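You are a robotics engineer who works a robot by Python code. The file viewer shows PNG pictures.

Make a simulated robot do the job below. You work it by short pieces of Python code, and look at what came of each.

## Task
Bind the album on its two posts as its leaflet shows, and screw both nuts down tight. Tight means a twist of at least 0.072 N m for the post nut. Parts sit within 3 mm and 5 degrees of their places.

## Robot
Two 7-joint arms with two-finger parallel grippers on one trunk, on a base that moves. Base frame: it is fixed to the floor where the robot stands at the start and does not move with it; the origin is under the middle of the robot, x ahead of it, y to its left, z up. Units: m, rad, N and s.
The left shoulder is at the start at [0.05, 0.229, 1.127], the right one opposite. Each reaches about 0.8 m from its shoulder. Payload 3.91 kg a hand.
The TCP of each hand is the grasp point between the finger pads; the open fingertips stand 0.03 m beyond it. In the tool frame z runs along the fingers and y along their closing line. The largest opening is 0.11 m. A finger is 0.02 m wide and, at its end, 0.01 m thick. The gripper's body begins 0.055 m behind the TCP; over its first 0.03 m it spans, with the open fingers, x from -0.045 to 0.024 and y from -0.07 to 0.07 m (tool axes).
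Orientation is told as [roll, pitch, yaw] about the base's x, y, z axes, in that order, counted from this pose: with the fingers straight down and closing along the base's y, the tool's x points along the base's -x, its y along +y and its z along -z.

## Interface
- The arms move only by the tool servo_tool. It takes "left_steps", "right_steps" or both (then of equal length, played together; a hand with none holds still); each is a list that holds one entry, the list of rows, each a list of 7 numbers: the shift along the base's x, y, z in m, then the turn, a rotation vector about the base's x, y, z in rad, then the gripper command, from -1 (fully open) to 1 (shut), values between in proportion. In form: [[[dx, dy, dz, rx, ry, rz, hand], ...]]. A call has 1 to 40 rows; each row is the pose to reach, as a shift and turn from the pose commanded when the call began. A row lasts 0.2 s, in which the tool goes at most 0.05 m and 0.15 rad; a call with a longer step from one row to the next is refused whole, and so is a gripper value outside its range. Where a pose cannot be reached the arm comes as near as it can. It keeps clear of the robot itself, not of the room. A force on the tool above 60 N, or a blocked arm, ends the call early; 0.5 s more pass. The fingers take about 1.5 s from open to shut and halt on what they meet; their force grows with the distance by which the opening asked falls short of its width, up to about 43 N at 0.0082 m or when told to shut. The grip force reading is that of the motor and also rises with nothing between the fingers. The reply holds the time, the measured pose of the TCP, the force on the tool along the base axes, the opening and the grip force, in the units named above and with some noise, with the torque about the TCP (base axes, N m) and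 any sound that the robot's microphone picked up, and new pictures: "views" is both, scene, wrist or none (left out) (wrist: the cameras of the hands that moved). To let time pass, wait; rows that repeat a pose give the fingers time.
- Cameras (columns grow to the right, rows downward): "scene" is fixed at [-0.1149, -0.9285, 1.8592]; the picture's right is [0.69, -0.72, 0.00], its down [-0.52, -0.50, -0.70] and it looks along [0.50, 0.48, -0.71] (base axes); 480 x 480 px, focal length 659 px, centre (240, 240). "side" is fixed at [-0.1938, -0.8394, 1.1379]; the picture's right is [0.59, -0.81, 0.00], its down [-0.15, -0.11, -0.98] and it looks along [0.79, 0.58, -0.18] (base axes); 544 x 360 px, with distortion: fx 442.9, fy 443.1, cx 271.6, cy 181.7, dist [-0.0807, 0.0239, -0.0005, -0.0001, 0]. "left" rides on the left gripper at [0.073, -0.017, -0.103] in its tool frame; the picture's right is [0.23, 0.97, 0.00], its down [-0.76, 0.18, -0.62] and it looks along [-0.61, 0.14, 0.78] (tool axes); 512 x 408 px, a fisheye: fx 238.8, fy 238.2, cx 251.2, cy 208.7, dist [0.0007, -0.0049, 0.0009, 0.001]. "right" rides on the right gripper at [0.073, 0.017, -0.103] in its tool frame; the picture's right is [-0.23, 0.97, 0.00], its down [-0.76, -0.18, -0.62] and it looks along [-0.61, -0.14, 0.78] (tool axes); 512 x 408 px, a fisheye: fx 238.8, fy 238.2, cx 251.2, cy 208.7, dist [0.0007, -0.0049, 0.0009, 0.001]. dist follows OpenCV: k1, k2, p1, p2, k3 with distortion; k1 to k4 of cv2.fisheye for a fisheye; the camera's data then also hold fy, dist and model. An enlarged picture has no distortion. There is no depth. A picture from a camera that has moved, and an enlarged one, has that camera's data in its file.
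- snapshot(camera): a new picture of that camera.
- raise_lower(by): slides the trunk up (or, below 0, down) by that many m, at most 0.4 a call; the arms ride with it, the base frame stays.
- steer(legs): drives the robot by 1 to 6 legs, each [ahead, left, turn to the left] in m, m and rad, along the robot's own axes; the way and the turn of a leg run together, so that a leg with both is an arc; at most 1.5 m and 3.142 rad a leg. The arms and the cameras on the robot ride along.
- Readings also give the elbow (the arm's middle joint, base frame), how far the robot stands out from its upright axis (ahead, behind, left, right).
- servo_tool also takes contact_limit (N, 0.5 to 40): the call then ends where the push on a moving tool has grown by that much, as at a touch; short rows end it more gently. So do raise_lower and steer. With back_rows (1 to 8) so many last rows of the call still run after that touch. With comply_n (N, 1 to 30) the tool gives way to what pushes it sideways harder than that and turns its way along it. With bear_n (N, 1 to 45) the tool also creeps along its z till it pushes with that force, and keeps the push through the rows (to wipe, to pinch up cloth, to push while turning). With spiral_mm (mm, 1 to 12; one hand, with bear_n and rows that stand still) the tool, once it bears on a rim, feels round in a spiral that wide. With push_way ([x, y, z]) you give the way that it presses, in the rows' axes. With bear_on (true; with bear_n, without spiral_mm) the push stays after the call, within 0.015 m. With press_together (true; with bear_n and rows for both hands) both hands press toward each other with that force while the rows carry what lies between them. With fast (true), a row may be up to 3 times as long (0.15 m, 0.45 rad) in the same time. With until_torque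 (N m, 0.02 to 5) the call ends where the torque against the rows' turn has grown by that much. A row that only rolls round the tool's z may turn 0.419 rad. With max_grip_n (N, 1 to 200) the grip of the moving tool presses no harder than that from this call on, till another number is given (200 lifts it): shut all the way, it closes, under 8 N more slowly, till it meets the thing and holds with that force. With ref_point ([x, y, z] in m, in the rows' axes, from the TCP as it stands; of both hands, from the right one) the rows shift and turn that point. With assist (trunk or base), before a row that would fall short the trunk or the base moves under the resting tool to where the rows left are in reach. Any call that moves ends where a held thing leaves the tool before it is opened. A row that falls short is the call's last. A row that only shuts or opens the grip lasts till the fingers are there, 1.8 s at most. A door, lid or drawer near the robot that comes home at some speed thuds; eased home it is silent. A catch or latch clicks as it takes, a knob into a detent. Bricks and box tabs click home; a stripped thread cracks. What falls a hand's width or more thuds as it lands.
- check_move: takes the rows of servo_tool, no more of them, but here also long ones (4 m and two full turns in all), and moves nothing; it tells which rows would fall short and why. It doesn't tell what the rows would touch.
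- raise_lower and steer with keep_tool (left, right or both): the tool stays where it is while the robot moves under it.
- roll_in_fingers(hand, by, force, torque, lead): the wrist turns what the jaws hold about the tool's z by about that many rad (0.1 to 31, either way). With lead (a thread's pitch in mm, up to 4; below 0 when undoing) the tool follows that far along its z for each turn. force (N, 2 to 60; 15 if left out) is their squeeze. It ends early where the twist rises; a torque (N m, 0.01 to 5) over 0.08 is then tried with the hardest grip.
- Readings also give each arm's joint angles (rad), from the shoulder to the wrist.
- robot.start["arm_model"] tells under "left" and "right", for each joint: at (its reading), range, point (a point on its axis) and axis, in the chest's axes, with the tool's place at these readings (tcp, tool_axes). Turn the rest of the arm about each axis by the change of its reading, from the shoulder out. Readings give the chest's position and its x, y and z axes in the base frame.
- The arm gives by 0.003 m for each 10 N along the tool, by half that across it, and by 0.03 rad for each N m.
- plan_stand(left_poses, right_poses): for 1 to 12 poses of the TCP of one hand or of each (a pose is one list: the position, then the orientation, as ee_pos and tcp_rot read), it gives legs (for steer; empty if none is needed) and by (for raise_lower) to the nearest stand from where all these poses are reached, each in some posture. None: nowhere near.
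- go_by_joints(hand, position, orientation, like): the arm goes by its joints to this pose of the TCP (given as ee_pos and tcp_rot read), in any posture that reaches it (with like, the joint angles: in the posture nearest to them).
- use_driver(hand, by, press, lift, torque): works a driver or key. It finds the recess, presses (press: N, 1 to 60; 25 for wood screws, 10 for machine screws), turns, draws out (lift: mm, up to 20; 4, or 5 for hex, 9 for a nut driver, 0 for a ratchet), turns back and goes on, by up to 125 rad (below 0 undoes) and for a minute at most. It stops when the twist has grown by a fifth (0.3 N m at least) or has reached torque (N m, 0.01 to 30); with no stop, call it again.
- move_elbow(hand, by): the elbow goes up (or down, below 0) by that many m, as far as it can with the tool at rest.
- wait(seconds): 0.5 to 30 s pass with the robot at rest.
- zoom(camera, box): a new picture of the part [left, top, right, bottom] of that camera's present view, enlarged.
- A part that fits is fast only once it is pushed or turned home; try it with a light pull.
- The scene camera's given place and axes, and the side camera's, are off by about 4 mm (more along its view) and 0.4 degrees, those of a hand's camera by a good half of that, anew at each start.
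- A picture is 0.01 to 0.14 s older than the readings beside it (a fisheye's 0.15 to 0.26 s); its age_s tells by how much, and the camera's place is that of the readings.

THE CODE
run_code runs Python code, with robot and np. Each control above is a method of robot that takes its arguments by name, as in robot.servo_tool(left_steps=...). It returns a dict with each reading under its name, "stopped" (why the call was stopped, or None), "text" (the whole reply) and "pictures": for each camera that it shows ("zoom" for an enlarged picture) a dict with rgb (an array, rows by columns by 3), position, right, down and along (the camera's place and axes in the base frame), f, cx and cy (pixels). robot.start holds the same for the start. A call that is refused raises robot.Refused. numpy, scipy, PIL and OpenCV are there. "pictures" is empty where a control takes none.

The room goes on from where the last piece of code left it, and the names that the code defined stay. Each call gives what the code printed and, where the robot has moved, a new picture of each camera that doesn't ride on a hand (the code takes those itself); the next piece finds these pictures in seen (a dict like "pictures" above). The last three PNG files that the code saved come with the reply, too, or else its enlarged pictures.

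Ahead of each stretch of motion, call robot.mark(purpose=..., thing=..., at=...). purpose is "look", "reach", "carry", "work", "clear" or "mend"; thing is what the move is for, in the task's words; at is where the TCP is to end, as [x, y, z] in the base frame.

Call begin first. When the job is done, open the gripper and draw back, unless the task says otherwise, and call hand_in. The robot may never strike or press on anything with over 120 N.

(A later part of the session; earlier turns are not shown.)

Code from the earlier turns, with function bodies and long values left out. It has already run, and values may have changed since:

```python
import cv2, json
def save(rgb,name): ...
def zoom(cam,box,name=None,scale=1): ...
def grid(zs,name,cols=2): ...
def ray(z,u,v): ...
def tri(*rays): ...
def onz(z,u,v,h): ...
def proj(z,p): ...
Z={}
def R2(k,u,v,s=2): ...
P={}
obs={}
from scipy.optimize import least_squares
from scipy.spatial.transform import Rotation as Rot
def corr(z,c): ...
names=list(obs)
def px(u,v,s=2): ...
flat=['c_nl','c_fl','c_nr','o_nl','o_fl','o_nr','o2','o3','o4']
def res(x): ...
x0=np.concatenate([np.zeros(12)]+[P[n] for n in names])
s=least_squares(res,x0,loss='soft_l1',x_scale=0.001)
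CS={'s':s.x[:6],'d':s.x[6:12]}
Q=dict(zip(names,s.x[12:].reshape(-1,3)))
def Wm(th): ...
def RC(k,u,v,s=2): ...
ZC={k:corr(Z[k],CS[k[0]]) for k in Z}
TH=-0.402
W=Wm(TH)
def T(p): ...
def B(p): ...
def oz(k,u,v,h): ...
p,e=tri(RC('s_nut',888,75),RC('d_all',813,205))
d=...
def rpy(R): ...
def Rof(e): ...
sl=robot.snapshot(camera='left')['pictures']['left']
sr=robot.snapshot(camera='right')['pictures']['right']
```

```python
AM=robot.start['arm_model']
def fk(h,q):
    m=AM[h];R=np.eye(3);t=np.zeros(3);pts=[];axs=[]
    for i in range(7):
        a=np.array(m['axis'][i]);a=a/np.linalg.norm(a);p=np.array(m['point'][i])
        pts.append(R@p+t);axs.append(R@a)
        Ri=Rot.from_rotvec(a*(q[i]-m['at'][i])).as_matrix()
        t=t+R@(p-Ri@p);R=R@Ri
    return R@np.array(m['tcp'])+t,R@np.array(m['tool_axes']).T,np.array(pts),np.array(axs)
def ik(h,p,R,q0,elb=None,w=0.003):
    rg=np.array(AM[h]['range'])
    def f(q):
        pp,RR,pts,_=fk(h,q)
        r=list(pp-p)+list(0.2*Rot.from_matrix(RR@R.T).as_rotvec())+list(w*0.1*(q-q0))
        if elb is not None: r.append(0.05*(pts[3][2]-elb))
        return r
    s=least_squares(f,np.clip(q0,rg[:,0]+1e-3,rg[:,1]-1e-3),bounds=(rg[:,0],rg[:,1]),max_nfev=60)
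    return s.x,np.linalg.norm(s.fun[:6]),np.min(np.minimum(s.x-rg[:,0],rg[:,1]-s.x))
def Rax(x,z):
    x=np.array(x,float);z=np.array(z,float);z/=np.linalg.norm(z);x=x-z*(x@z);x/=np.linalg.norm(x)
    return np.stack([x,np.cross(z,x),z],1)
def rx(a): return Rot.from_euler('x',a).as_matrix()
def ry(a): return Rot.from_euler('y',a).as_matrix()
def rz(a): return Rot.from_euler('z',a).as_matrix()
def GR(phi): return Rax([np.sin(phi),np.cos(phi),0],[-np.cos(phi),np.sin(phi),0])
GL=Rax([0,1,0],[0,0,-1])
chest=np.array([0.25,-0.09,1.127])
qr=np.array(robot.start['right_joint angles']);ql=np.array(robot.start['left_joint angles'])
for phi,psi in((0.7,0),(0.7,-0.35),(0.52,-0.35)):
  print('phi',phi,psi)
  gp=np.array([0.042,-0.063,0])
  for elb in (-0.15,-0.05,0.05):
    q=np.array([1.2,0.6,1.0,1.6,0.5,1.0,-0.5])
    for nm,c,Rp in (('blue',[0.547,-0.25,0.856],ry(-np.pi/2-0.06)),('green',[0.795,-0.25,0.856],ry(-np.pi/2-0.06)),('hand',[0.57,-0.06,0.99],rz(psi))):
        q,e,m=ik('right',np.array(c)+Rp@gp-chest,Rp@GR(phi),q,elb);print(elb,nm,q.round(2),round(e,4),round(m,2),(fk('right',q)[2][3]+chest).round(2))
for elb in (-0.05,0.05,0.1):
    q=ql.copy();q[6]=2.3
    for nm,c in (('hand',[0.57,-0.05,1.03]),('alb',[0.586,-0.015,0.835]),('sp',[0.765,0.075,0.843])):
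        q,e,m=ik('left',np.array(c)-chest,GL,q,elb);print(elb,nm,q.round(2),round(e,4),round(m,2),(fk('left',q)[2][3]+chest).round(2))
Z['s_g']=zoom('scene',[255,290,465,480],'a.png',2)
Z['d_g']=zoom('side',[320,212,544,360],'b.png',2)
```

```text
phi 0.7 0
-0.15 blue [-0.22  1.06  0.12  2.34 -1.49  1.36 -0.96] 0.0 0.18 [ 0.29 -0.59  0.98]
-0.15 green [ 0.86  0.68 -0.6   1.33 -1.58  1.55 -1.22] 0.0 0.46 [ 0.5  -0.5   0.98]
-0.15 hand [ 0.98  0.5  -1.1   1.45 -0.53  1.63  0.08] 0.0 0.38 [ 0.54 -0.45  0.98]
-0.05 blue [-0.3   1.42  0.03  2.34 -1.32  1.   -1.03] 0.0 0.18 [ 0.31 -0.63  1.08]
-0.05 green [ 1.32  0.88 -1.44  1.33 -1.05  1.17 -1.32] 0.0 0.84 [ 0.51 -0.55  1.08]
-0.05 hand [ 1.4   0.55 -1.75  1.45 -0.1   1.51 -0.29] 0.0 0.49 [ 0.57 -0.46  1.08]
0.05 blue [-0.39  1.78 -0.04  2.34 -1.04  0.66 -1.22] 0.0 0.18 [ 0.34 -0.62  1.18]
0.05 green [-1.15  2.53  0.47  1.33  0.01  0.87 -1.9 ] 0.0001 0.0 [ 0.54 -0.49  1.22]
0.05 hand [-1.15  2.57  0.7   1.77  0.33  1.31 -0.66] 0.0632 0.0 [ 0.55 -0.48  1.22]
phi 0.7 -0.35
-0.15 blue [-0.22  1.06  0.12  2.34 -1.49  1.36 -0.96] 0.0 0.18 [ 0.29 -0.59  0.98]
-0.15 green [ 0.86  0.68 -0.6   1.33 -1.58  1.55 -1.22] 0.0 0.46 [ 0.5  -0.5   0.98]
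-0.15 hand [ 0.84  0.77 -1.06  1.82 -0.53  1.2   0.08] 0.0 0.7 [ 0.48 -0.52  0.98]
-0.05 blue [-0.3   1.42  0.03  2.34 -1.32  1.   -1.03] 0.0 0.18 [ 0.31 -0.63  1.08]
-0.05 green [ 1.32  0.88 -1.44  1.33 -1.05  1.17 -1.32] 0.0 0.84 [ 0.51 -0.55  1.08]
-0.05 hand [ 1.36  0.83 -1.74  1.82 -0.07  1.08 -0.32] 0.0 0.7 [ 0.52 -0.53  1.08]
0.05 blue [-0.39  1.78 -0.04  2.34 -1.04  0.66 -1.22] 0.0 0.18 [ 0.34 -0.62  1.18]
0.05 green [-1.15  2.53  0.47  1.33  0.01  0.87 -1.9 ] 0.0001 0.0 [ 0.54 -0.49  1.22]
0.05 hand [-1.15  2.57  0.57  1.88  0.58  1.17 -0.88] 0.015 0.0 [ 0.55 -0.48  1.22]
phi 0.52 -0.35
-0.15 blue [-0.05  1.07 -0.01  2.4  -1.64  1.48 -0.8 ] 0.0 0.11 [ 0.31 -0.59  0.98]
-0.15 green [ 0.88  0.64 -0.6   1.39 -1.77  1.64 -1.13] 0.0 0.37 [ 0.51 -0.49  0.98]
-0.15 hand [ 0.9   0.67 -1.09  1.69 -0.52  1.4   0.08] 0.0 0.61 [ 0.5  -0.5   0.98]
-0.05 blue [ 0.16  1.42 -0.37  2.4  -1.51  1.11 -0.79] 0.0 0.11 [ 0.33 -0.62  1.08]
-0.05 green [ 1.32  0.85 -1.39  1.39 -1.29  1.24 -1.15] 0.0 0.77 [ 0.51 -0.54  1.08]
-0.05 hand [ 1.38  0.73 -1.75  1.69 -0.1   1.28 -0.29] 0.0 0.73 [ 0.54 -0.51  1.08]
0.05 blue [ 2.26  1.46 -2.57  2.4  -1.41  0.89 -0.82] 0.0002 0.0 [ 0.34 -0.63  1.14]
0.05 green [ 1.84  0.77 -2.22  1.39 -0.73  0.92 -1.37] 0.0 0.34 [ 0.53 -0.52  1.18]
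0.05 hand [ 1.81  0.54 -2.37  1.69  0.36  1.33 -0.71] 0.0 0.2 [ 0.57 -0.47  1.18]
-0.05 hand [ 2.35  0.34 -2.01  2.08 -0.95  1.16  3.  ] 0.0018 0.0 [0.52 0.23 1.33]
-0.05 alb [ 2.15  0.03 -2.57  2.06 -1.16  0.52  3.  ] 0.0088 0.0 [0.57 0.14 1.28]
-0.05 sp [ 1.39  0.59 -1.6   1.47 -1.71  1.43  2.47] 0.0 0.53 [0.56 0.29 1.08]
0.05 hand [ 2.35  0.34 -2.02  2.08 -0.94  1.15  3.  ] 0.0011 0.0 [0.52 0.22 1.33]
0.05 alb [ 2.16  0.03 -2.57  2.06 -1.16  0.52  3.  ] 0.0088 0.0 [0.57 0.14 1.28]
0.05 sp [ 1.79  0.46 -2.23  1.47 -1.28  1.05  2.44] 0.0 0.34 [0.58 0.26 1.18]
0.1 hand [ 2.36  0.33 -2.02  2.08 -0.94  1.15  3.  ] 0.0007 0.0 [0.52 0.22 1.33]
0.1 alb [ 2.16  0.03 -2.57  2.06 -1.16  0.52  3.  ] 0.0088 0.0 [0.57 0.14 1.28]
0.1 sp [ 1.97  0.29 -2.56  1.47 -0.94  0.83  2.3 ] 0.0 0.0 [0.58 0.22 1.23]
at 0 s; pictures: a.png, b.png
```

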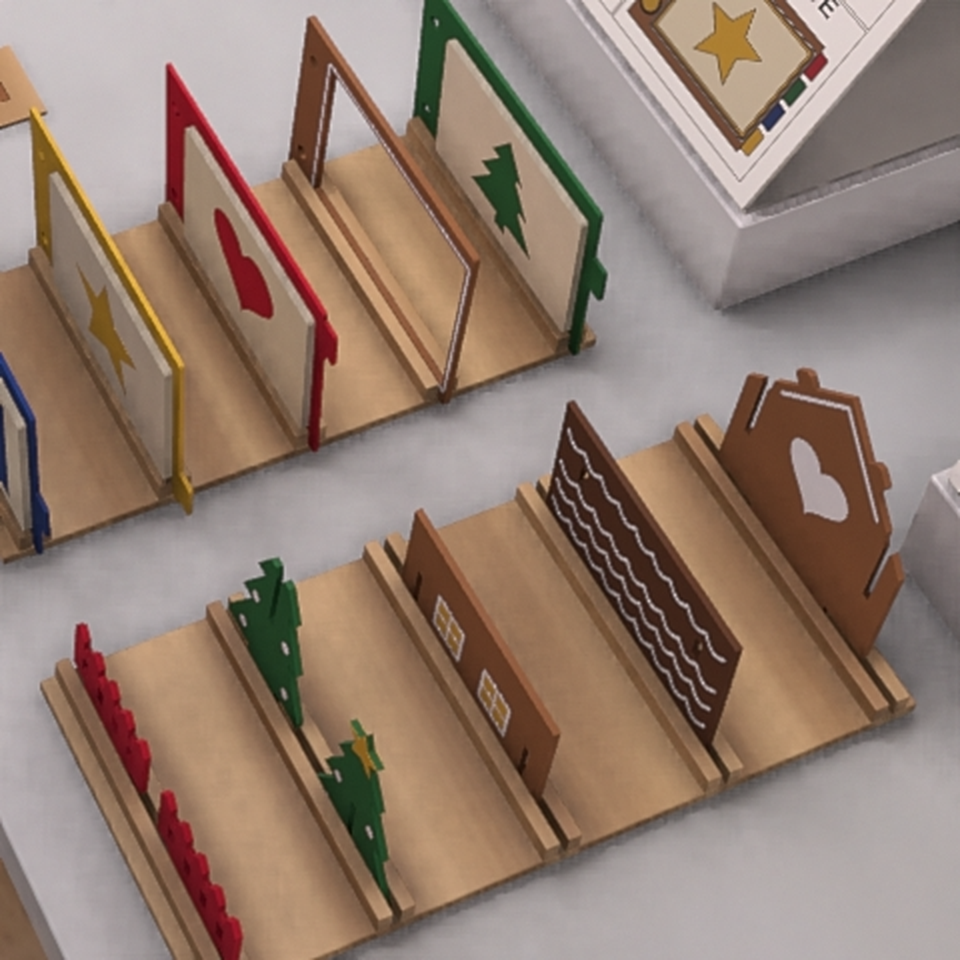

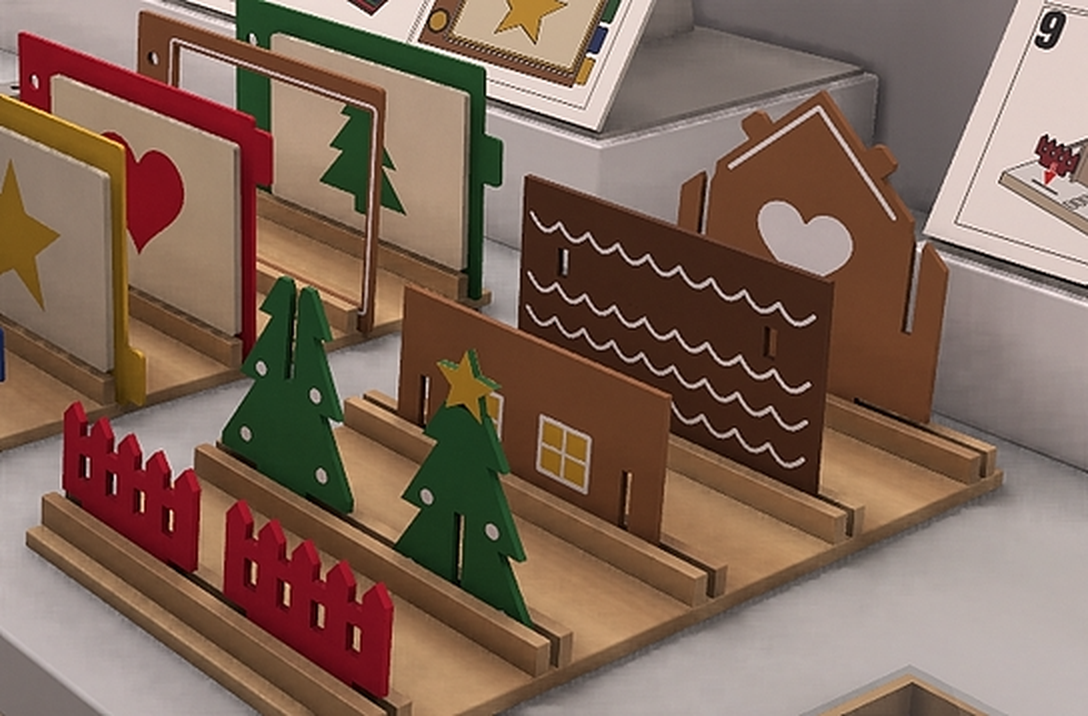

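```python
ZC={k:corr(Z[k],CS[k[0]]) for k in Z}
for nm,a,b in(('tree',(272,560),(285,279)),('wall',(420,511),(408,286)),('roof',(572,402),(529,176)),('gable',(858,398),(824,92)),('gable l',(762,376),(703,171)),('leaf br',(745,209),(600,131)),('box',(741,228),(600,147))):
    p,e=tri(RC('s_g',*a),RC('d_g',*b));print(nm,T(p),e)
for chest,hd in (([0.21,-0.15,1.127],0.1),([0.21,-0.15,1.19],0.1),([0.19,-0.16,1.17],0.05)):
  chest=np.array(chest);H=rz(hd);print(chest,hd)
  phi,psi=0.65,-0.35
  gp=np.array([0.042,-0.063,0])
  for elb in (-0.1,0.0):
    q=np.array([1.5,0.6,-1.5,1.6,-1,1.0,-0.5])
    for nm,c,Rp in (('blue',[0.547,-0.25,0.856],ry(-np.pi/2-0.06)),('blueup',[0.547,-0.25,0.97],ry(-np.pi/2-0.06)),('green',[0.795,-0.25,0.856],ry(-np.pi/2-0.06)),('hand',[0.6,-0.06,0.99],rz(psi))):
        q,e,m=ik('right',H.T@(np.array(c)+Rp@gp-chest),H.T@Rp@GR(phi),q,elb);print(elb,nm,q.round(2),round(e,4),round(m,2),(H@fk('right',q)[2][3]+chest).round(2))
  for elb in (-0.05,0.05):
    q=np.array([1.6,.5,-1.9,1.6,-1.5,1.2,2.4])
    for nm,c,Rp in (('hand',[0.6,-0.05,1.04],rz(psi)),('alb',[0.586,-0.015,0.835],np.eye(3)),('sp',[0.765,0.075,0.843],np.eye(3))):
        q,e,m=ik('left',H.T@(np.array(c)-chest),H.T@Rp@GL,q,elb);print(elb,nm,q.round(2),round(e,4),round(m,2),(H@fk('left',q)[2][3]+chest).round(2))
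```

```text
tree [ 0.6065 -0.3979  0.8836] [0.0007 0.0007]
wall [ 0.6753 -0.3894  0.8632] [0.0004 0.0004]
roof [ 0.7425 -0.3828  0.8885] [0.0002 0.0002]
gable [ 0.8246 -0.4403  0.9219] [0.0003 0.0003]
gable l [ 0.8214 -0.3975  0.8806] [0.0004 0.0004]
leaf br [ 0.8712 -0.3157  0.8647] [0.0002 0.0002]
box [ 0.8671 -0.32    0.8595] [0.0004 0.0004]
[ 0.21  -0.15   1.127] 0.1
-0.1 blue [ 0.15  1.25 -0.34  2.36 -1.57  1.11 -0.71] 0.0 0.16 [ 0.35 -0.66  1.03]
-0.1 blueup [ 0.47  1.18 -0.18  2.39 -1.32  1.44 -0.5 ] 0.0 0.12 [ 0.38 -0.65  1.03]
-0.1 green [ 1.08  0.78 -1.    1.3  -1.41  1.31 -1.13] 0.0 0.69 [ 0.51 -0.56  1.03]
-0.1 hand [ 1.15  0.67 -1.4   1.54 -0.28  1.19 -0.11] 0.0 0.82 [ 0.53 -0.53  1.03]
0.0 blue [ 1.71  1.43 -2.04  2.36 -1.41  0.76 -0.75] 0.0 0.16 [ 0.37 -0.67  1.13]
0.0 blueup [ 1.51  1.47 -1.36  2.39 -1.15  1.1  -0.62] 0.0 0.12 [ 0.36 -0.67  1.13]
0.0 green [ 1.6   0.83 -1.87  1.3  -0.85  0.98 -1.31] 0.0 0.69 [ 0.53 -0.56  1.13]
0.0 hand [ 1.61  0.61 -2.07  1.54  0.26  1.18 -0.52] 0.0 0.5 [ 0.56 -0.51  1.13]
-0.05 hand [ 1.46  0.38 -1.1   1.85 -1.56  2.01  2.56] 0.0001 0.0 [0.52 0.21 1.1 ]
-0.05 alb [ 1.39  0.59 -1.7   1.95 -1.8   1.41  2.86] 0.0 0.14 [0.48 0.26 1.08]
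-0.05 sp [ 1.4   0.44 -1.58  1.13 -1.68  1.43  2.17] 0.0 0.58 [0.51 0.23 1.08]
0.05 hand [ 1.74  0.46 -1.43  1.85 -1.37  1.73  2.53] 0.0 0.27 [0.51 0.23 1.18]
0.05 alb [ 1.78  0.45 -2.16  1.95 -1.56  1.04  2.9 ] 0.0 0.1 [0.51 0.23 1.18]
0.05 sp [ 1.78  0.29 -2.37  1.13 -1.    1.04  2.07] 0.0 0.2 [0.53 0.19 1.18]
[ 0.21 -0.15  1.19] 0.1
-0.1 blue [ 0.2   1.26 -0.63  2.27 -1.67  0.92 -0.8 ] 0.0 0.25 [ 0.35 -0.66  1.09]
-0.1 blueup [ 0.24  1.23 -0.22  2.39 -1.46  1.26 -0.63] 0.0 0.12 [ 0.36 -0.66  1.09]
-0.1 green [ 1.1   0.78 -1.23  1.22 -1.29  1.13 -1.26] 0.0 0.87 [ 0.51 -0.55  1.09]
-0.1 hand [ 1.18  0.63 -1.63  1.42 -0.15  1.21 -0.34] 0.0 0.8 [ 0.54 -0.51  1.09]
0.0 blue [ 1.71  1.32 -2.29  2.27 -1.5   0.53 -0.79] 0.0 0.25 [ 0.4  -0.66  1.19]
0.0 blueup [ 1.67  1.47 -1.79  2.39 -1.3   0.92 -0.7 ] 0.0 0.12 [ 0.36 -0.67  1.19]
0.0 green [ 1.61  0.73 -2.15  1.22 -0.57  0.82 -1.54] 0.0 0.41 [ 0.54 -0.54  1.19]
0.0 hand [ 1.62  0.46 -2.35  1.42  0.48  1.28 -0.78] 0.0 0.21 [ 0.58 -0.47  1.19]
-0.05 hand [ 1.37  0.43 -1.22  1.89 -1.66  1.88  2.54] 0.0 0.13 [0.51 0.22 1.14]
-0.05 alb [ 1.41  0.52 -1.93  1.85 -1.84  1.2   2.88] 0.0 0.12 [0.5  0.25 1.14]
-0.05 sp [ 1.42  0.38 -1.86  1.03 -1.51  1.2   2.13] 0.0 0.7 [0.52 0.21 1.14]
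0.05 hand [ 1.75  0.48 -1.65  1.89 -1.41  1.53  2.53] 0.0 0.47 [0.5  0.23 1.24]
0.05 alb [ 1.79  0.29 -2.41  1.85 -1.56  0.77  2.95] 0.0 0.06 [0.53 0.19 1.24]
0.05 sp [ 1.7   0.17 -2.57  1.03 -0.81  0.88  1.97] 0.0001 0.0 [0.54 0.16 1.21]
[ 0.19 -0.16  1.17] 0.05
-0.1 blue [ 0.61  1.19 -0.94  2.2  -1.61  0.98 -0.75] 0.0 0.31 [ 0.35 -0.66  1.07]
-0.1 blueup [ 0.67  1.14 -0.57  2.29 -1.44  1.32 -0.58] 0.0 0.22 [ 0.36 -0.66  1.07]
-0.1 green [ 1.15  0.61 -1.18  1.06 -1.34  1.23 -1.28] 0.0 0.78 [ 0.5  -0.54  1.07]
-0.1 hand [ 1.21  0.5  -1.57  1.29 -0.19  1.27 -0.26] 0.0 0.73 [ 0.52 -0.5   1.07]
0.0 blue [ 1.65  1.21 -2.12  2.2  -1.41  0.6  -0.78] 0.0 0.31 [ 0.39 -0.66  1.17]
0.0 blueup [ 1.58  1.31 -1.61  2.3  -1.26  0.97 -0.66] 0.0 0.22 [ 0.36 -0.68  1.17]
0.0 green [ 1.61  0.58 -2.11  1.06 -0.54  0.92 -1.54] 0.0 0.45 [ 0.53 -0.53  1.17]
0.0 hand [ 1.61  0.36 -2.29  1.29  0.47  1.33 -0.68] 0.0 0.27 [ 0.55 -0.47  1.17]
-0.05 hand [ 1.36  0.48 -1.13  1.87 -1.65  1.95  2.5 ] 0.0 0.06 [0.5  0.21 1.12]
-0.05 alb [ 1.4   0.62 -1.84  1.87 -1.82  1.27  2.82] 0.0 0.18 [0.48 0.25 1.12]
-0.05 sp [ 1.41  0.45 -1.76  1.01 -1.56  1.28  2.09] 0.0 0.73 [0.51 0.2  1.12]
0.05 hand [ 1.76  0.55 -1.6   1.87 -1.4   1.59  2.49] 0.0 0.41 [0.49 0.23 1.22]
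0.05 alb [ 1.79  0.42 -2.35  1.87 -1.56  0.86  2.88] 0.0 0.13 [0.51 0.2  1.22]
0.05 sp [ 1.73  0.24 -2.57  1.01 -0.79  0.93  1.93] 0.0001 0.0 [0.53 0.15 1.2 ]
at 0 s; pictures: none, as the robot has not moved
```

```python
chest=np.array([0.195,-0.235,1.127]);hd=0.05;H=rz(hd)
ok=True
for elb in (0.0,):
    q=np.array([1.5,0.6,-1.5,1.6,-1,1.0,-0.5])
    for nm,c,Rp in (('blue',[0.547,-0.25,0.856],ry(-np.pi/2-0.06)),('blueup',[0.547,-0.25,0.97],ry(-np.pi/2-0.06)),('green',[0.795,-0.25,0.856],ry(-np.pi/2-0.06)),('hand',[0.6,-0.06,0.99],rz(-0.2))):
        q,e,m=ik('right',H.T@(np.array(c)+Rp@gp-chest),H.T@Rp@GR(phi),q,elb);print(elb,nm,q.round(2),round(e,4),round(m,2));ok&=(e<.001 and m>.15)
    q=np.array([1.6,.5,-1.9,1.6,-1.5,1.2,2.4])
    for nm,c,Rp in (('hand',[0.6,-0.05,1.04],rz(-0.2)),('alb',[0.586,-0.015,0.835],np.eye(3)),('sp',[0.765,0.075,0.843],np.eye(3))):
        q,e,m=ik('left',H.T@(np.array(c)-chest),H.T@Rp@GL,q,0.03);print(elb,nm,q.round(2),round(e,4),round(m,2));ok&=(e<.001 and m>.15)
S=robot.start
def leg_to(uv,hd_table):
    x,y,h=S['robot x, y, heading'];t=B([uv[0],uv[1],0])
    d=rz(h).T@(t-np.array([x,y,0]));a=TH+hd_table-h
    if abs(a)<1e-3: return [d[0],d[1],a]
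    M=np.array([[np.sin(a),-(1-np.cos(a))],[1-np.cos(a),np.sin(a)]])/a
    l=np.linalg.solve(M,d[:2]);return [float(l[0]),float(l[1]),float(a)]
if ok:
    lg=leg_to(chest,hd);print(lg)
    robot.mark(purpose='reach',thing='red heart page',at=list(B(chest*[1,1,0]+H@np.array(S['right_ee_pos']))))
    S=robot.steer(legs=[lg]);print(S['text'])
```

```text
0.0 blue [ 1.61  1.01 -1.92  2.28 -1.61  0.68 -0.34] 0.0 0.23
0.0 blueup [ 1.55  1.05 -1.41  2.31 -1.35  1.04 -0.3 ] 0.0 0.2
0.0 green [ 1.59  0.53 -1.89  1.15 -0.82  0.93 -1.22] 0.0 0.68
0.0 hand [ 1.61  0.11 -2.19  1.04  0.45  1.44 -0.5 ] 0.0 0.38
0.0 hand [ 1.68  0.76 -1.37  1.92 -1.4   1.8   2.51] 0.0 0.2
0.0 alb [ 1.75  0.8  -2.14  1.98 -1.63  1.12  2.68] 0.0 0.32
0.0 sp [ 1.72  0.52 -2.26  1.07 -1.12  1.12  1.92] 0.0 0.3
[0.13648803002134016, -0.2724823145750007, -0.35400000000000004]
time: 3.1
left_ee_pos: [0.4014, -0.4499, 1.1275]
left_tcp_rot: [0.0, 0.001, -0.351]
left_ft_force: [-0.2, 0.1, -0.2]
left_wrist_torque: [0.0, 0.03, 0.0]
left_grip_width: 0.1099
left_grip_force: 0.0
left_joint angles: [1.876, 0.122, -1.283, 1.644, -1.232, 1.859, -1.527]
left_elbow: [0.4919, -0.1753, 1.222]
right_ee_pos: [0.0439, -0.7878, 1.1255]
right_tcp_rot: [-0.002, 0.0, -0.351]
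right_ft_force: [-0.5, -0.6, -0.7]
right_wrist_torque: [0.0, -0.01, 0.0]
right_grip_width: 0.1101
right_grip_force: 0.0
right_joint angles: [1.864, 0.112, 0.983, 2.154, 1.005, 1.834, 0.709]
right_elbow: [0.3075, -0.6701, 1.2291]
trunk travel left (down, up): [-0.347, 0.156]
robot x, y, heading: [0.0856, -0.2923, -0.352]
stands out: [0.411, 0.295, 0.304, 0.55]
chest position: [0.0847, -0.2917, 1.1266]
chest axes: [[0.939, -0.3438, 0.0001], [0.3438, 0.939, -0.0003], [0.0, 0.0003, 1.0]]
at 3 s; pictures: scene, side
```

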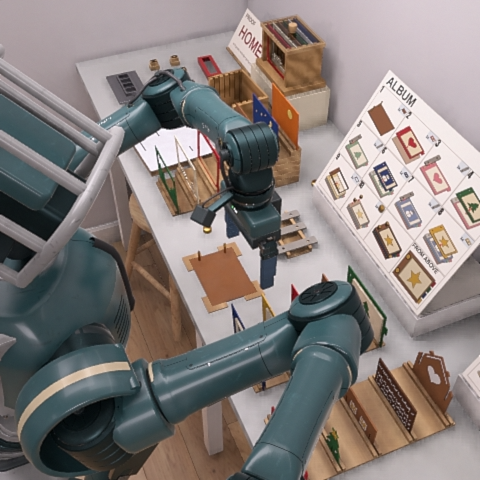

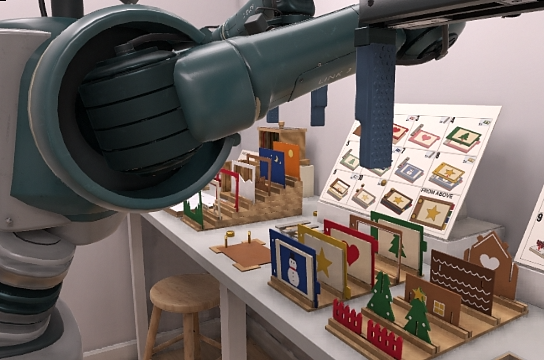

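```python
from scipy.spatial.transform import Slerp
from scipy.ndimage import gaussian_filter1d
def meas(h,s=None):
    s=s or S
    return T(s[h+'_ee_pos']),W.T@Rof(s[h+'_tcp_rot'])
def gcmd(w): return float(np.clip(1-2*w/0.11,-1,1))
CMD={h:list(meas(h))+[0.11] for h in('left','right')}
CMD['left'][1]=rz(-0.352-TH)@np.diag([-1.,1,-1])
def ang(A,Bm): return np.linalg.norm(Rot.from_matrix(A@Bm.T).as_rotvec())
def path(h,wps,v=0.035,w=0.135,n=None,round_=0.6,start=None):
    """wps: (p,R,width[,speed factor]); gives a list of poses, eased at both ends"""
    L=[tuple(start or CMD[h])];ts=[0]
    for x in wps:
        p=np.array(x[0],float);R=L[-1][1] if x[1] is None else x[1];g=L[-1][2] if x[2] is None else x[2]
        k=x[3] if len(x)>3 else 1
        ts.append(ts[-1]+max(np.linalg.norm(p-L[-1][0])/v/k,ang(R,L[-1][1])/w,1e-3));L.append((p,R,g))
    ts=np.array(ts);Tt=ts[-1]
    N=n or int(np.ceil(Tt+min(2,Tt)))
    vel=np.minimum(1,np.minimum(np.arange(1,N+1),np.arange(N,0,-1))/3.);s=np.cumsum(vel);s=s/s[-1]*Tt
    sl=Slerp(ts,Rot.from_matrix([l[1] for l in L]));PP=np.array([l[0] for l in L]);G=[l[2] for l in L]
    out=[]
    for t in s:
        t=min(t,Tt);r=min(round_,t,Tt-t);tt=np.clip(t+np.linspace(-r,r,9),0,Tt)
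        out.append((np.array([np.interp(tt,ts,PP[:,i]).mean() for i in range(3)]),sl(tt).mean().as_matrix(),float(np.interp(t,ts,G))))
    return out
def torows(h,poses):
    p0,R0,_=CMD[h];rows=[];last=np.zeros(3)
    for p,R,g in poses:
        rv=Rot.from_matrix(R@R0.T).as_rotvec();a=np.linalg.norm(rv)
        if a>1e-6:
            alt=rv*(a-2*np.pi)/a
            if np.linalg.norm(alt-last)<np.linalg.norm(rv-last): rv=alt
        last=rv
        rows.append([float(x) for x in list(W@(p-p0))+list(W@rv)]+[gcmd(g)])
    return rows
def status(hs=('left','right')):
    for h in hs:
        p,R=meas(h)
        print(h,'p',p,'dp mm',((p-CMD[h][0])*1e3).round(1),'dR',Rot.from_matrix(R@CMD[h][1].T).as_rotvec().round(3),'F',T(S[h+'_ft_force']).round(1),'M',T(S[h+'_wrist_torque']).round(2),'w',S[h+'_grip_width'],S[h+'_grip_force'],'q',S[h+'_joint angles'])
    print('t',S['time'],'stopped',S['stopped'],'chest',S['chest position'],[l for l in S['text'].split('\n') if not l.startswith(('left_','right_','time','trunk','robot x','stands','chest'))])
def pad(L,R):
    if L and R:
        n=max(len(L),len(R));L=L+[L[-1]]*(n-len(L));R=R+[R[-1]]*(n-len(R))
    return L,R
def chk(L=None,R=None):
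    L,R=pad(L,R);a={}
    if L:a['left_steps']=[torows('left',L)]
    if R:a['right_steps']=[torows('right',R)]
    t=robot.check_move(**a)['text'];print('check:',len(L or R),t);return t
def run(L=None,R=None,quiet=False,**kw):
    global S
    L,R=pad(L,R);a={}
    if L:a['left_steps']=[torows('left',L)]
    if R:a['right_steps']=[torows('right',R)]
    S=robot.servo_tool(**a,**kw)
    for h,X in(('left',L),('right',R)):
        if X:
            CMD[h]=list(X[-1])
            if S['stopped']: CMD[h][0],CMD[h][1]=meas(h)
    if not quiet: status()
    return S
V={}
V['l0']=zoom('left',[126,20,426,260],'a.png',2)
print({k:v for k,v in V['l0'].items() if k!='rgb'},V['l0']['rgb'].shape)
PSI=-0.2;PHI=0.65
HC=np.array([0.595,-0.075,0.988]);HR=rz(PSI)
LG=np.array([0,0.012,0.025])   # left TCP in the page's frame
WAIT=HC+HR@LG+[0,0,0.03]
p0,R0,_=CMD['left'];tot=(np.pi/2+PSI+2*np.pi)-(np.pi+(-0.352-TH))
L=path('left',[(p0+(WAIT-p0)*f,rz(tot*f)@R0,None) for f in(1/3,2/3,1)],w=0.145)
t=chk(L)
```

```text
{'position': array([ 0.3265, -0.4388,  1.2289]), 'right': array([ 0.1207,  0.9927, -0.0001]), 'down': array([ 0.7766, -0.0944,  0.6229]), 'along': array([ 0.6184, -0.0752, -0.7822]), 'f': 249.9, 'cx': 193.5, 'cy': 394.3, 'age_s': 0.243} (512, 512, 3)
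check: 33 every row is in reach
at 3 s; pictures: scene, side, a.png
```

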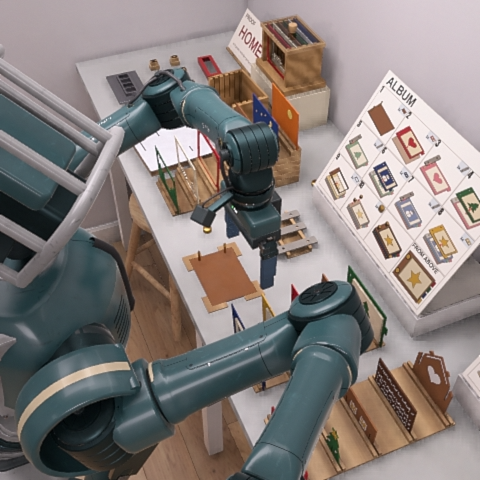

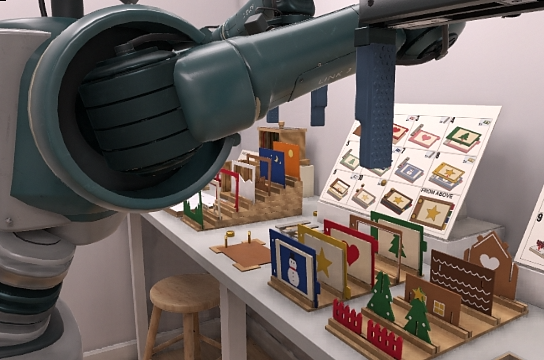

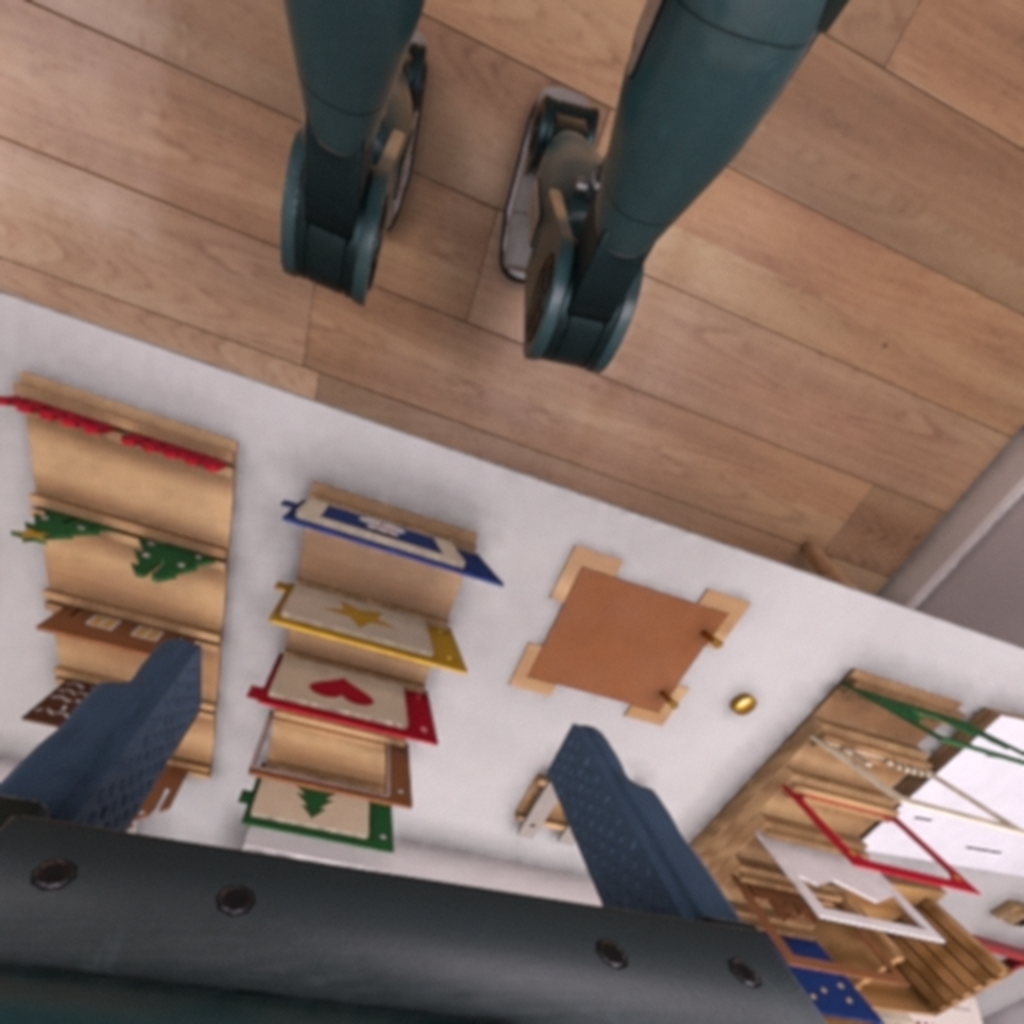

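```python
CAM={'left':dict(p=np.array([0.073,-0.017,-0.103]),r=np.array([0.2268,0.9739,0]),d=np.array([-0.7606,0.1772,-0.6246]),a=np.array([-0.6084,0.1417,0.7809])),
     'right':dict(p=np.array([0.073,0.017,-0.103]),r=np.array([-0.2268,0.9739,0]),d=np.array([-0.7606,-0.1772,-0.6246]),a=np.array([-0.6084,-0.1417,0.7809]))}
def toT(z):
    y=dict(z)
    for k in('position','right','down','along'): y[k]=T(z[k])
    return y
def look(cam,pts,marg=6):
    pts=np.atleast_2d(np.array(pts,float))
    if cam in CAM:
        p,R=meas(cam);c=CAM[cam];q=(pts-p)@R-c['p']
        x,y,a=q@c['r'],q@c['d'],q@c['a'];r=np.hypot(x,y);th=np.arctan2(r,a)
        uv=np.stack([251.2+238.8*th*x/r,208.7+238.2*th*y/r],1);Wd,Hd=512,408
    else:
        z0=toT(corr(robot.start['pictures'][cam],CS['s' if cam=='scene' else 'd']));uv=proj(z0,pts);Hd,Wd=z0['rgb'].shape[:2]
    lo=uv.min(0)-marg;hi=uv.max(0)+marg
    box=[int(max(0,lo[0])),int(max(0,lo[1])),int(min(Wd,hi[0])),int(min(Hd,hi[1]))]
    r=robot.zoom(camera=cam,box=box);z=r['pictures']['zoom']
    if cam not in CAM: z=corr(z,CS['s' if cam=='scene' else 'd'])
    z=toT(z);z['cam']=cam
    if cam in CAM: z['tool']=meas(cam)
    return z
def sq(c,hu,hv,R=np.eye(3)): return np.array([np.array(c)+R@[a*hu,b*hv,0] for a,b in((1,1),(1,-1),(-1,-1),(-1,1))])
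def rect(z,c,hu,hv,res=0.0002,R=np.eye(3)):
    # picture up = +u, picture left = +v
    us=np.arange(hu,-hu-1e-9,-res);vs=np.arange(hv,-hv-1e-9,-res)
    U,Vv=np.meshgrid(us,vs,indexing='ij')
    pts=np.array(c)+np.stack([U,Vv,0*U],-1)@R.T
    m=proj(z,pts).astype(np.float32)
    return cv2.remap(z['rgb'],m[...,0],m[...,1],cv2.INTER_CUBIC)
def overlay(z,polys=(),pts=(),s=2):
    im=cv2.resize(z['rgb'],None,fx=s,fy=s,interpolation=cv2.INTER_CUBIC)
    for pl in polys:
        uv=((proj(z,pl)+.5)*s-.5);cv2.polylines(im,[np.round(uv*16).astype(np.int32)],True,(0,255,255),1,cv2.LINE_AA,4)
    for p in pts:
        uv=((proj(z,p)+.5)*s-.5);cv2.drawMarker(im,(int(round(uv[0])),int(round(uv[1]))),(0,255,0),cv2.MARKER_CROSS,14,1)
    return im
AC=np.array([0.586,-0.0243,0.803])
def posts(z): return [AC*[1,1,0]+[-.03,.06,z],AC*[1,1,0]+[.03,.06,z]]
V['l0']=look('left',sq(AC,.065,.085))
V['l0r']=look('left',sq([0.67,-0.25,0.906],.13,.08))
robot.mark(purpose='reach',thing='red heart page',at=list(B(WAIT)))
run(L)
V['l1']=look('left',sq(AC,.065,.085))
save(overlay(V['l0'],[sq(AC,.05,.07)],posts(.833)),'a.png')
save(overlay(V['l1'],[sq(AC,.05,.07)],posts(.833)),'b.png')
save(overlay(V['l0r'],[],[T(Q[a+b]) for a in('blue','yel','red','br','gr') for b in('_tl','_tr')]),'c.png')
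```

```text
left p [ 0.5969 -0.0622  1.0422] dp mm [-0.5  1.  -0.8] dR [-0.005  0.002  0.003] F [ 0.4  0.1 -0.6] M [ 0.02 -0.01  0.  ] w 0.1099 0.0 q [2.196, 0.677, -1.991, 1.906, -1.117, 1.422, 2.414]
right p [ 0.3504 -0.7089  1.1258] dp mm [ 1.8 -1.1  0.3] dR [0. 0. 0.] F [ 0.6  0.2 -0.7] M [ 0.01  0.01 -0.03] w 0.1101 0.1 q [1.866, 0.112, 0.981, 2.154, 1.005, 1.836, 0.71]
t 10.2 stopped None chest [0.084, -0.2927, 1.1261] ["left joints allow a turn about the tool's z of: [5.411, -0.873]"]
at 10 s; pictures: scene, side, a.png, b.png, c.png
```

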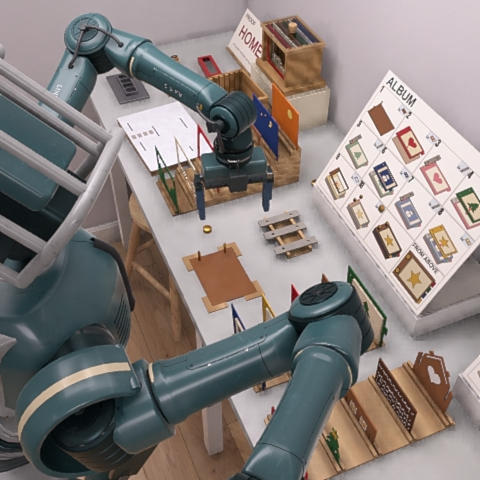

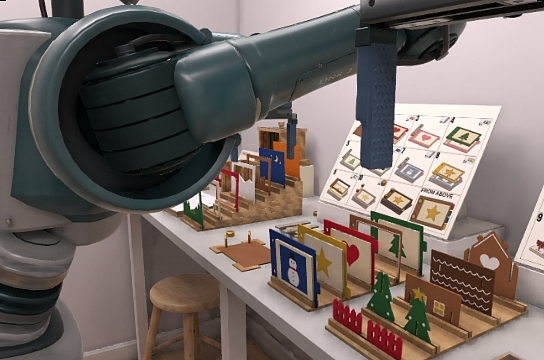

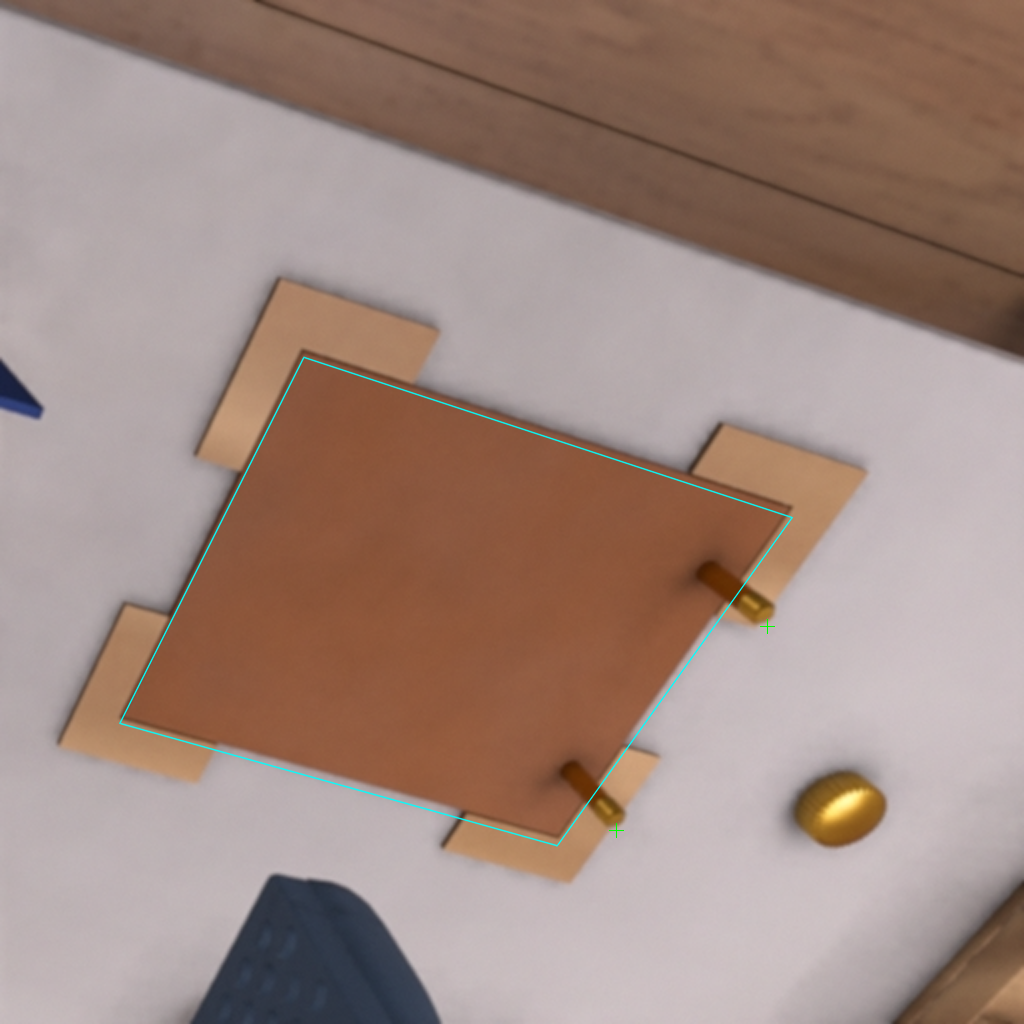

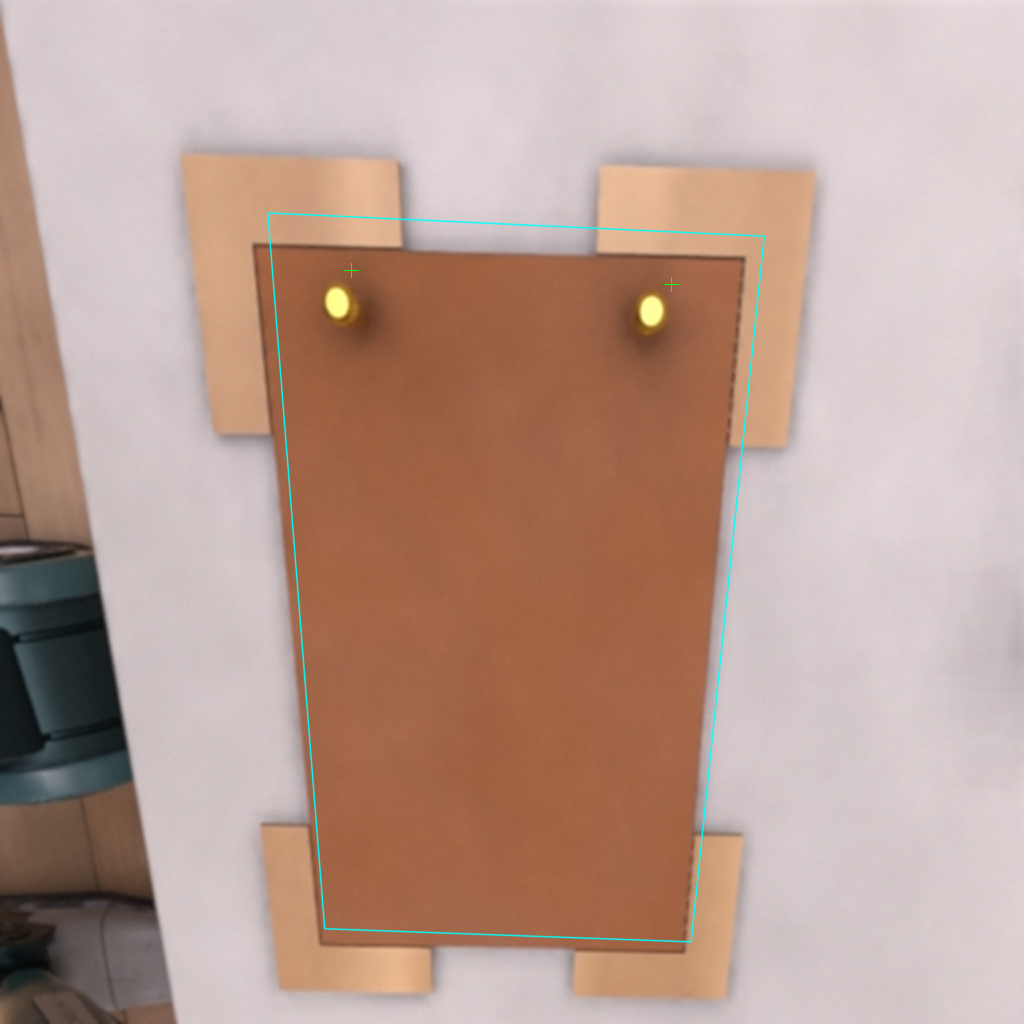

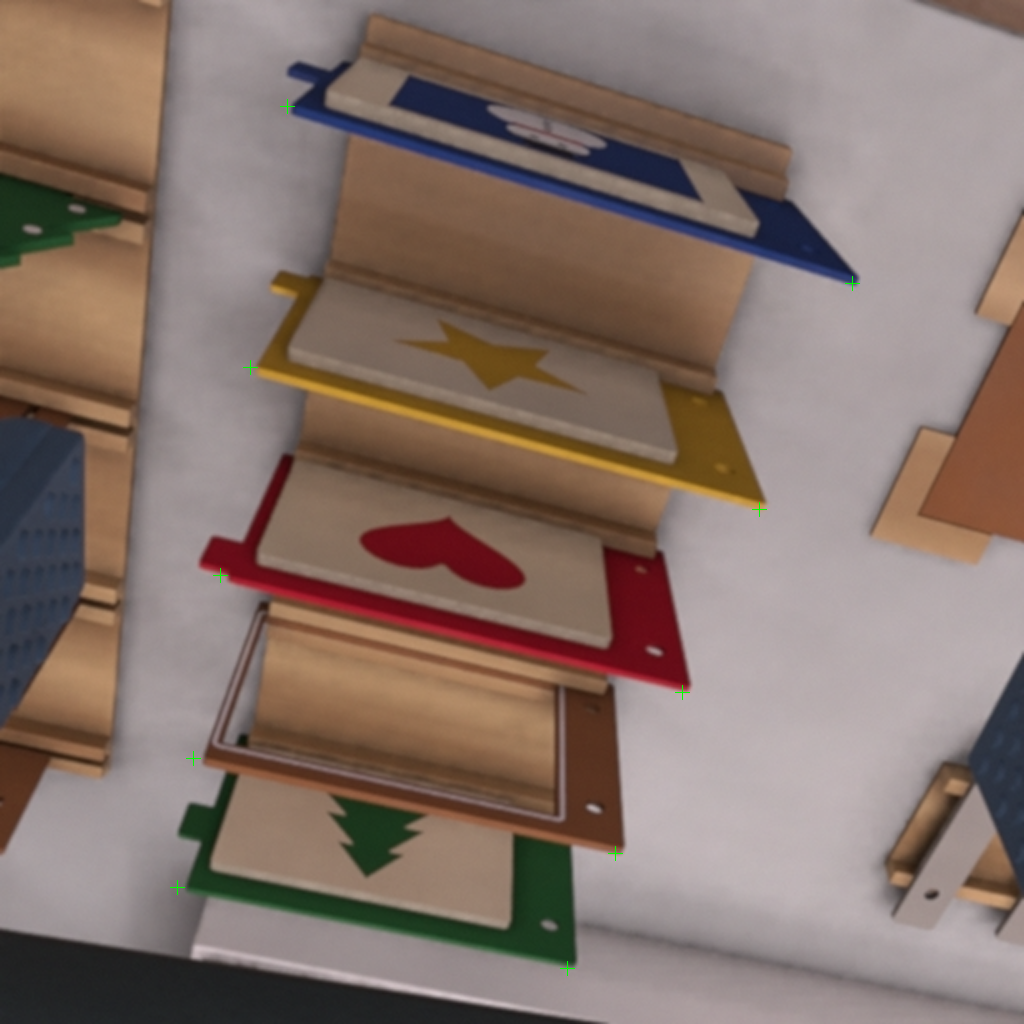

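```python
for i in range(4):
    z=look('left',sq(AC,.065,.085));print(z['position'],z['right'],z['along'])
def camframe(z):
    # tool pose implied by a hand camera's data
    c=CAM[z['cam']];A=np.stack([z['right'],z['down'],z['along']],1);Bm=np.stack([c['r'],c['d'],c['a']],1)
    R=Rot.from_matrix(A@np.linalg.inv(Bm)).as_matrix();return z['position']-R@c['p'],R
print(camframe(z),meas('left'))
CO=[]  # view, nominal point, pixel
def alb(du,dv,z=.803): return AC*[1,1,0]+[du,dv,z]
for k,l in (('l0',[((-.05,-.07),(302,350)),((-.05,.07),(792,507)),((.05,.07),(558,836)),((.05,-.07),(122,718)),((-.063,-.083),(279,277)),((-.063,.083),(868,470)),((.063,.083),(572,883)),((.063,-.083),(58,744))]),
            ('l1',[((-.05,-.07),(321,943)),((-.05,.07),(254,244)),((.05,.07),(744,259)),((.05,-.07),(685,951)),((-.063,-.083),(279,990)),((-.063,.083),(182,155)),((.063,.083),(815,172)),((.063,-.083),(726,999))])):
    for a,b in l: CO.append((k,alb(*a),px(*b),1.0))
CO+=[('l1',alb(-.03,.06,.833),px(337,302),1),('l1',alb(.03,.06,.833),px(652,311),1)]
for n,b in(('red_h1',(654,651)),('br_h1',(594,807)),('gr_h1',(549,925)),('yel_h1',(725,469)),('red_heart',(449,517)),('star_top',(491,391))): CO.append(('l0r',T(Q[n]),px(*b),1.5))
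MC={'left':np.zeros(6),'right':np.zeros(6)};WO=np.zeros(6)
def mc(z,c=None):
    if z['cam'] not in CAM: return z
    c=MC[z['cam']] if c is None else c
    R=z['tool'][1];return corr(z,np.concatenate([R@c[:3],R@c[3:]]))
def wo(p,w=None):
    w=WO if w is None else w
    return AC+(np.array(p)-AC)@Rot.from_rotvec(w[3:]).as_matrix().T+w[:3]
TO=[] # view, tool-frame point, pixel
def calib():
    global WO
    def f(x):
        m={'left':x[:6],'right':x[6:12]};r=[]
        for k,p,uv,sg in CO: r+=list((proj(mc(V[k],m[V[k]['cam']]),wo(p,x[12:]))-uv)/sg)
        for k,p,uv,sg in TO:
            t,R=camframe(V[k]);r+=list((proj(mc(V[k],m[V[k]['cam']]),t+R@p)-uv)/sg)
        r+=list(x/np.array([.002]*3+[.004]*3+[.002]*3+[.004]*3+[.005]*3+[.002,.002,.006]))
        return r
    s=least_squares(f,np.zeros(18),x_scale=.001,loss='soft_l1')
    MC['left']=s.x[:6];MC['right']=s.x[6:12];WO=s.x[12:]
    print('MC',MC,'WO',WO,'rms',np.sqrt(np.mean(s.fun**2)))
calib()
def pagepose(nm):
    lean=0.0 if nm=='br' else 0.06
    top=(T(Q[nm+'_tl'])+T(Q[nm+'_tr']))/2
    Rp=ry(-np.pi/2-lean);return wo(top-Rp@[.05,0,0]),Rot.from_rotvec(WO[3:]).as_matrix()@Rp
RG=np.array([0.042,-0.061,0.0015])
c,Rp=pagepose('red');Rt=Rp@GR(PHI);pg=c+Rp@RG;pre=pg-Rt[:,2]*0.075
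print(c,pg,pre)
def chestT(): return T(S['chest position']),W.T@np.array(S['chest axes']).T
ch,H=chestT()
q,e,m=ik('right',H.T@(pre-ch),H.T@Rt,np.array([1.5,0.8,-1.6,1.8,-1.3,1.0,-0.8]),0.0);print(q,e,m)
q0=np.array(S['right_joint angles'])
for f in np.linspace(0,1,11):
    p,R,pts,_=fk('right',q0+(q-q0)*f);print(round(f,1),(H@p+ch).round(3),(H@R[:,2]).round(2),(H@pts[3]+ch).round(2),(H@pts[5]+ch).round(2))
chk(None,path('right',[(pre,Rt,0.03)],v=.045))
```

```text
[0.595  0.0136 1.1446] [ 0.9994  0.0341 -0.003 ] [ 0.019  -0.6248 -0.7806]
[0.595  0.0136 1.1446] [ 0.9994  0.0341 -0.003 ] [ 0.019  -0.6248 -0.7806]
[0.595  0.0136 1.1446] [ 0.9994  0.0341 -0.003 ] [ 0.019  -0.6248 -0.7806]
[0.595  0.0136 1.1446] [ 0.9994  0.0341 -0.003 ] [ 0.019  -0.6248 -0.7806]
(array([ 0.5973, -0.0614,  1.0416]), array([[ 0.1935,  0.9811, -0.003 ],
       [ 0.9811, -0.1935, -0.0006],
       [-0.0012, -0.0028, -1.    ]])) (array([ 0.5969, -0.0622,  1.0422]), array([[ 0.1959,  0.9806, -0.002 ],
       [ 0.9806, -0.1959, -0.0047],
       [-0.005 , -0.001 , -1.    ]]))
MC {'left': array([ 0.0024, -0.0013, -0.0003, -0.0008,  0.0008,  0.0036]), 'right': array([-0., -0., -0.,  0.,  0.,  0.])} WO [-0.0031 -0.0013 -0.0019 -0.0008  0.0002  0.0078] rms 0.6704742971218721
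[ 0.6692 -0.2512  0.8543] [ 0.6656 -0.3122  0.8962] [ 0.6624 -0.3575  0.9558]
[ 1.5782  0.9744 -1.6411  1.8399 -1.1705  0.9823 -0.8209] 1.3683429712417655e-07 0.6733251679936751
0.0 [ 0.349 -0.709  1.125] [ 0. -0. -1.] [ 0.55 -0.5   1.23] [ 0.35 -0.71  1.31]
0.1 [ 0.28  -0.695  1.186] [-0.28 -0.1  -0.96] [ 0.54 -0.52  1.22] [ 0.33 -0.68  1.37]
0.2 [ 0.229 -0.649  1.252] [-0.54 -0.09 -0.84] [ 0.54 -0.54  1.21] [ 0.33 -0.63  1.41]
0.3 [ 0.209 -0.574  1.312] [-0.74  0.03 -0.67] [ 0.54 -0.56  1.2 ] [ 0.35 -0.58  1.44]
0.4 [ 0.227 -0.482  1.354] [-0.83  0.22 -0.51] [ 0.53 -0.58  1.2 ] [ 0.38 -0.52  1.45]
0.5 [ 0.282 -0.39   1.367] [-0.8   0.45 -0.39] [ 0.52 -0.6   1.19] [ 0.43 -0.48  1.44]
0.6 [ 0.365 -0.313  1.344] [-0.67  0.66 -0.35] [ 0.52 -0.62  1.17] [ 0.49 -0.44  1.41]
0.7 [ 0.463 -0.267  1.284] [-0.47  0.8  -0.39] [ 0.5  -0.64  1.16] [ 0.55 -0.42  1.36]
0.8 [ 0.555 -0.259  1.191] [-0.25  0.83 -0.49] [ 0.49 -0.66  1.15] [ 0.6  -0.42  1.29]
0.9 [ 0.627 -0.291  1.077] [-0.07  0.76 -0.64] [ 0.48 -0.68  1.14] [ 0.64 -0.44  1.2 ]
1.0 [ 0.662 -0.358  0.956] [ 0.04  0.6  -0.8 ] [ 0.46 -0.7   1.13] [ 0.65 -0.47  1.11]
check: 15 right hand would fall short: row 6, 7, 8, 9, 10, 11, 12, 13, 14, 15 (row 6: joint 2, 6 at its end (1 is at the shoulder); short by 0.013 m and 0.035 rad; another posture of the arm reaches the last pose; with assist the robot looks for a place from which the rows are in reach)
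at 10 s; pictures: scene, side, 055_zoom.png, 056_zoom.png, 057_zoom.png
```

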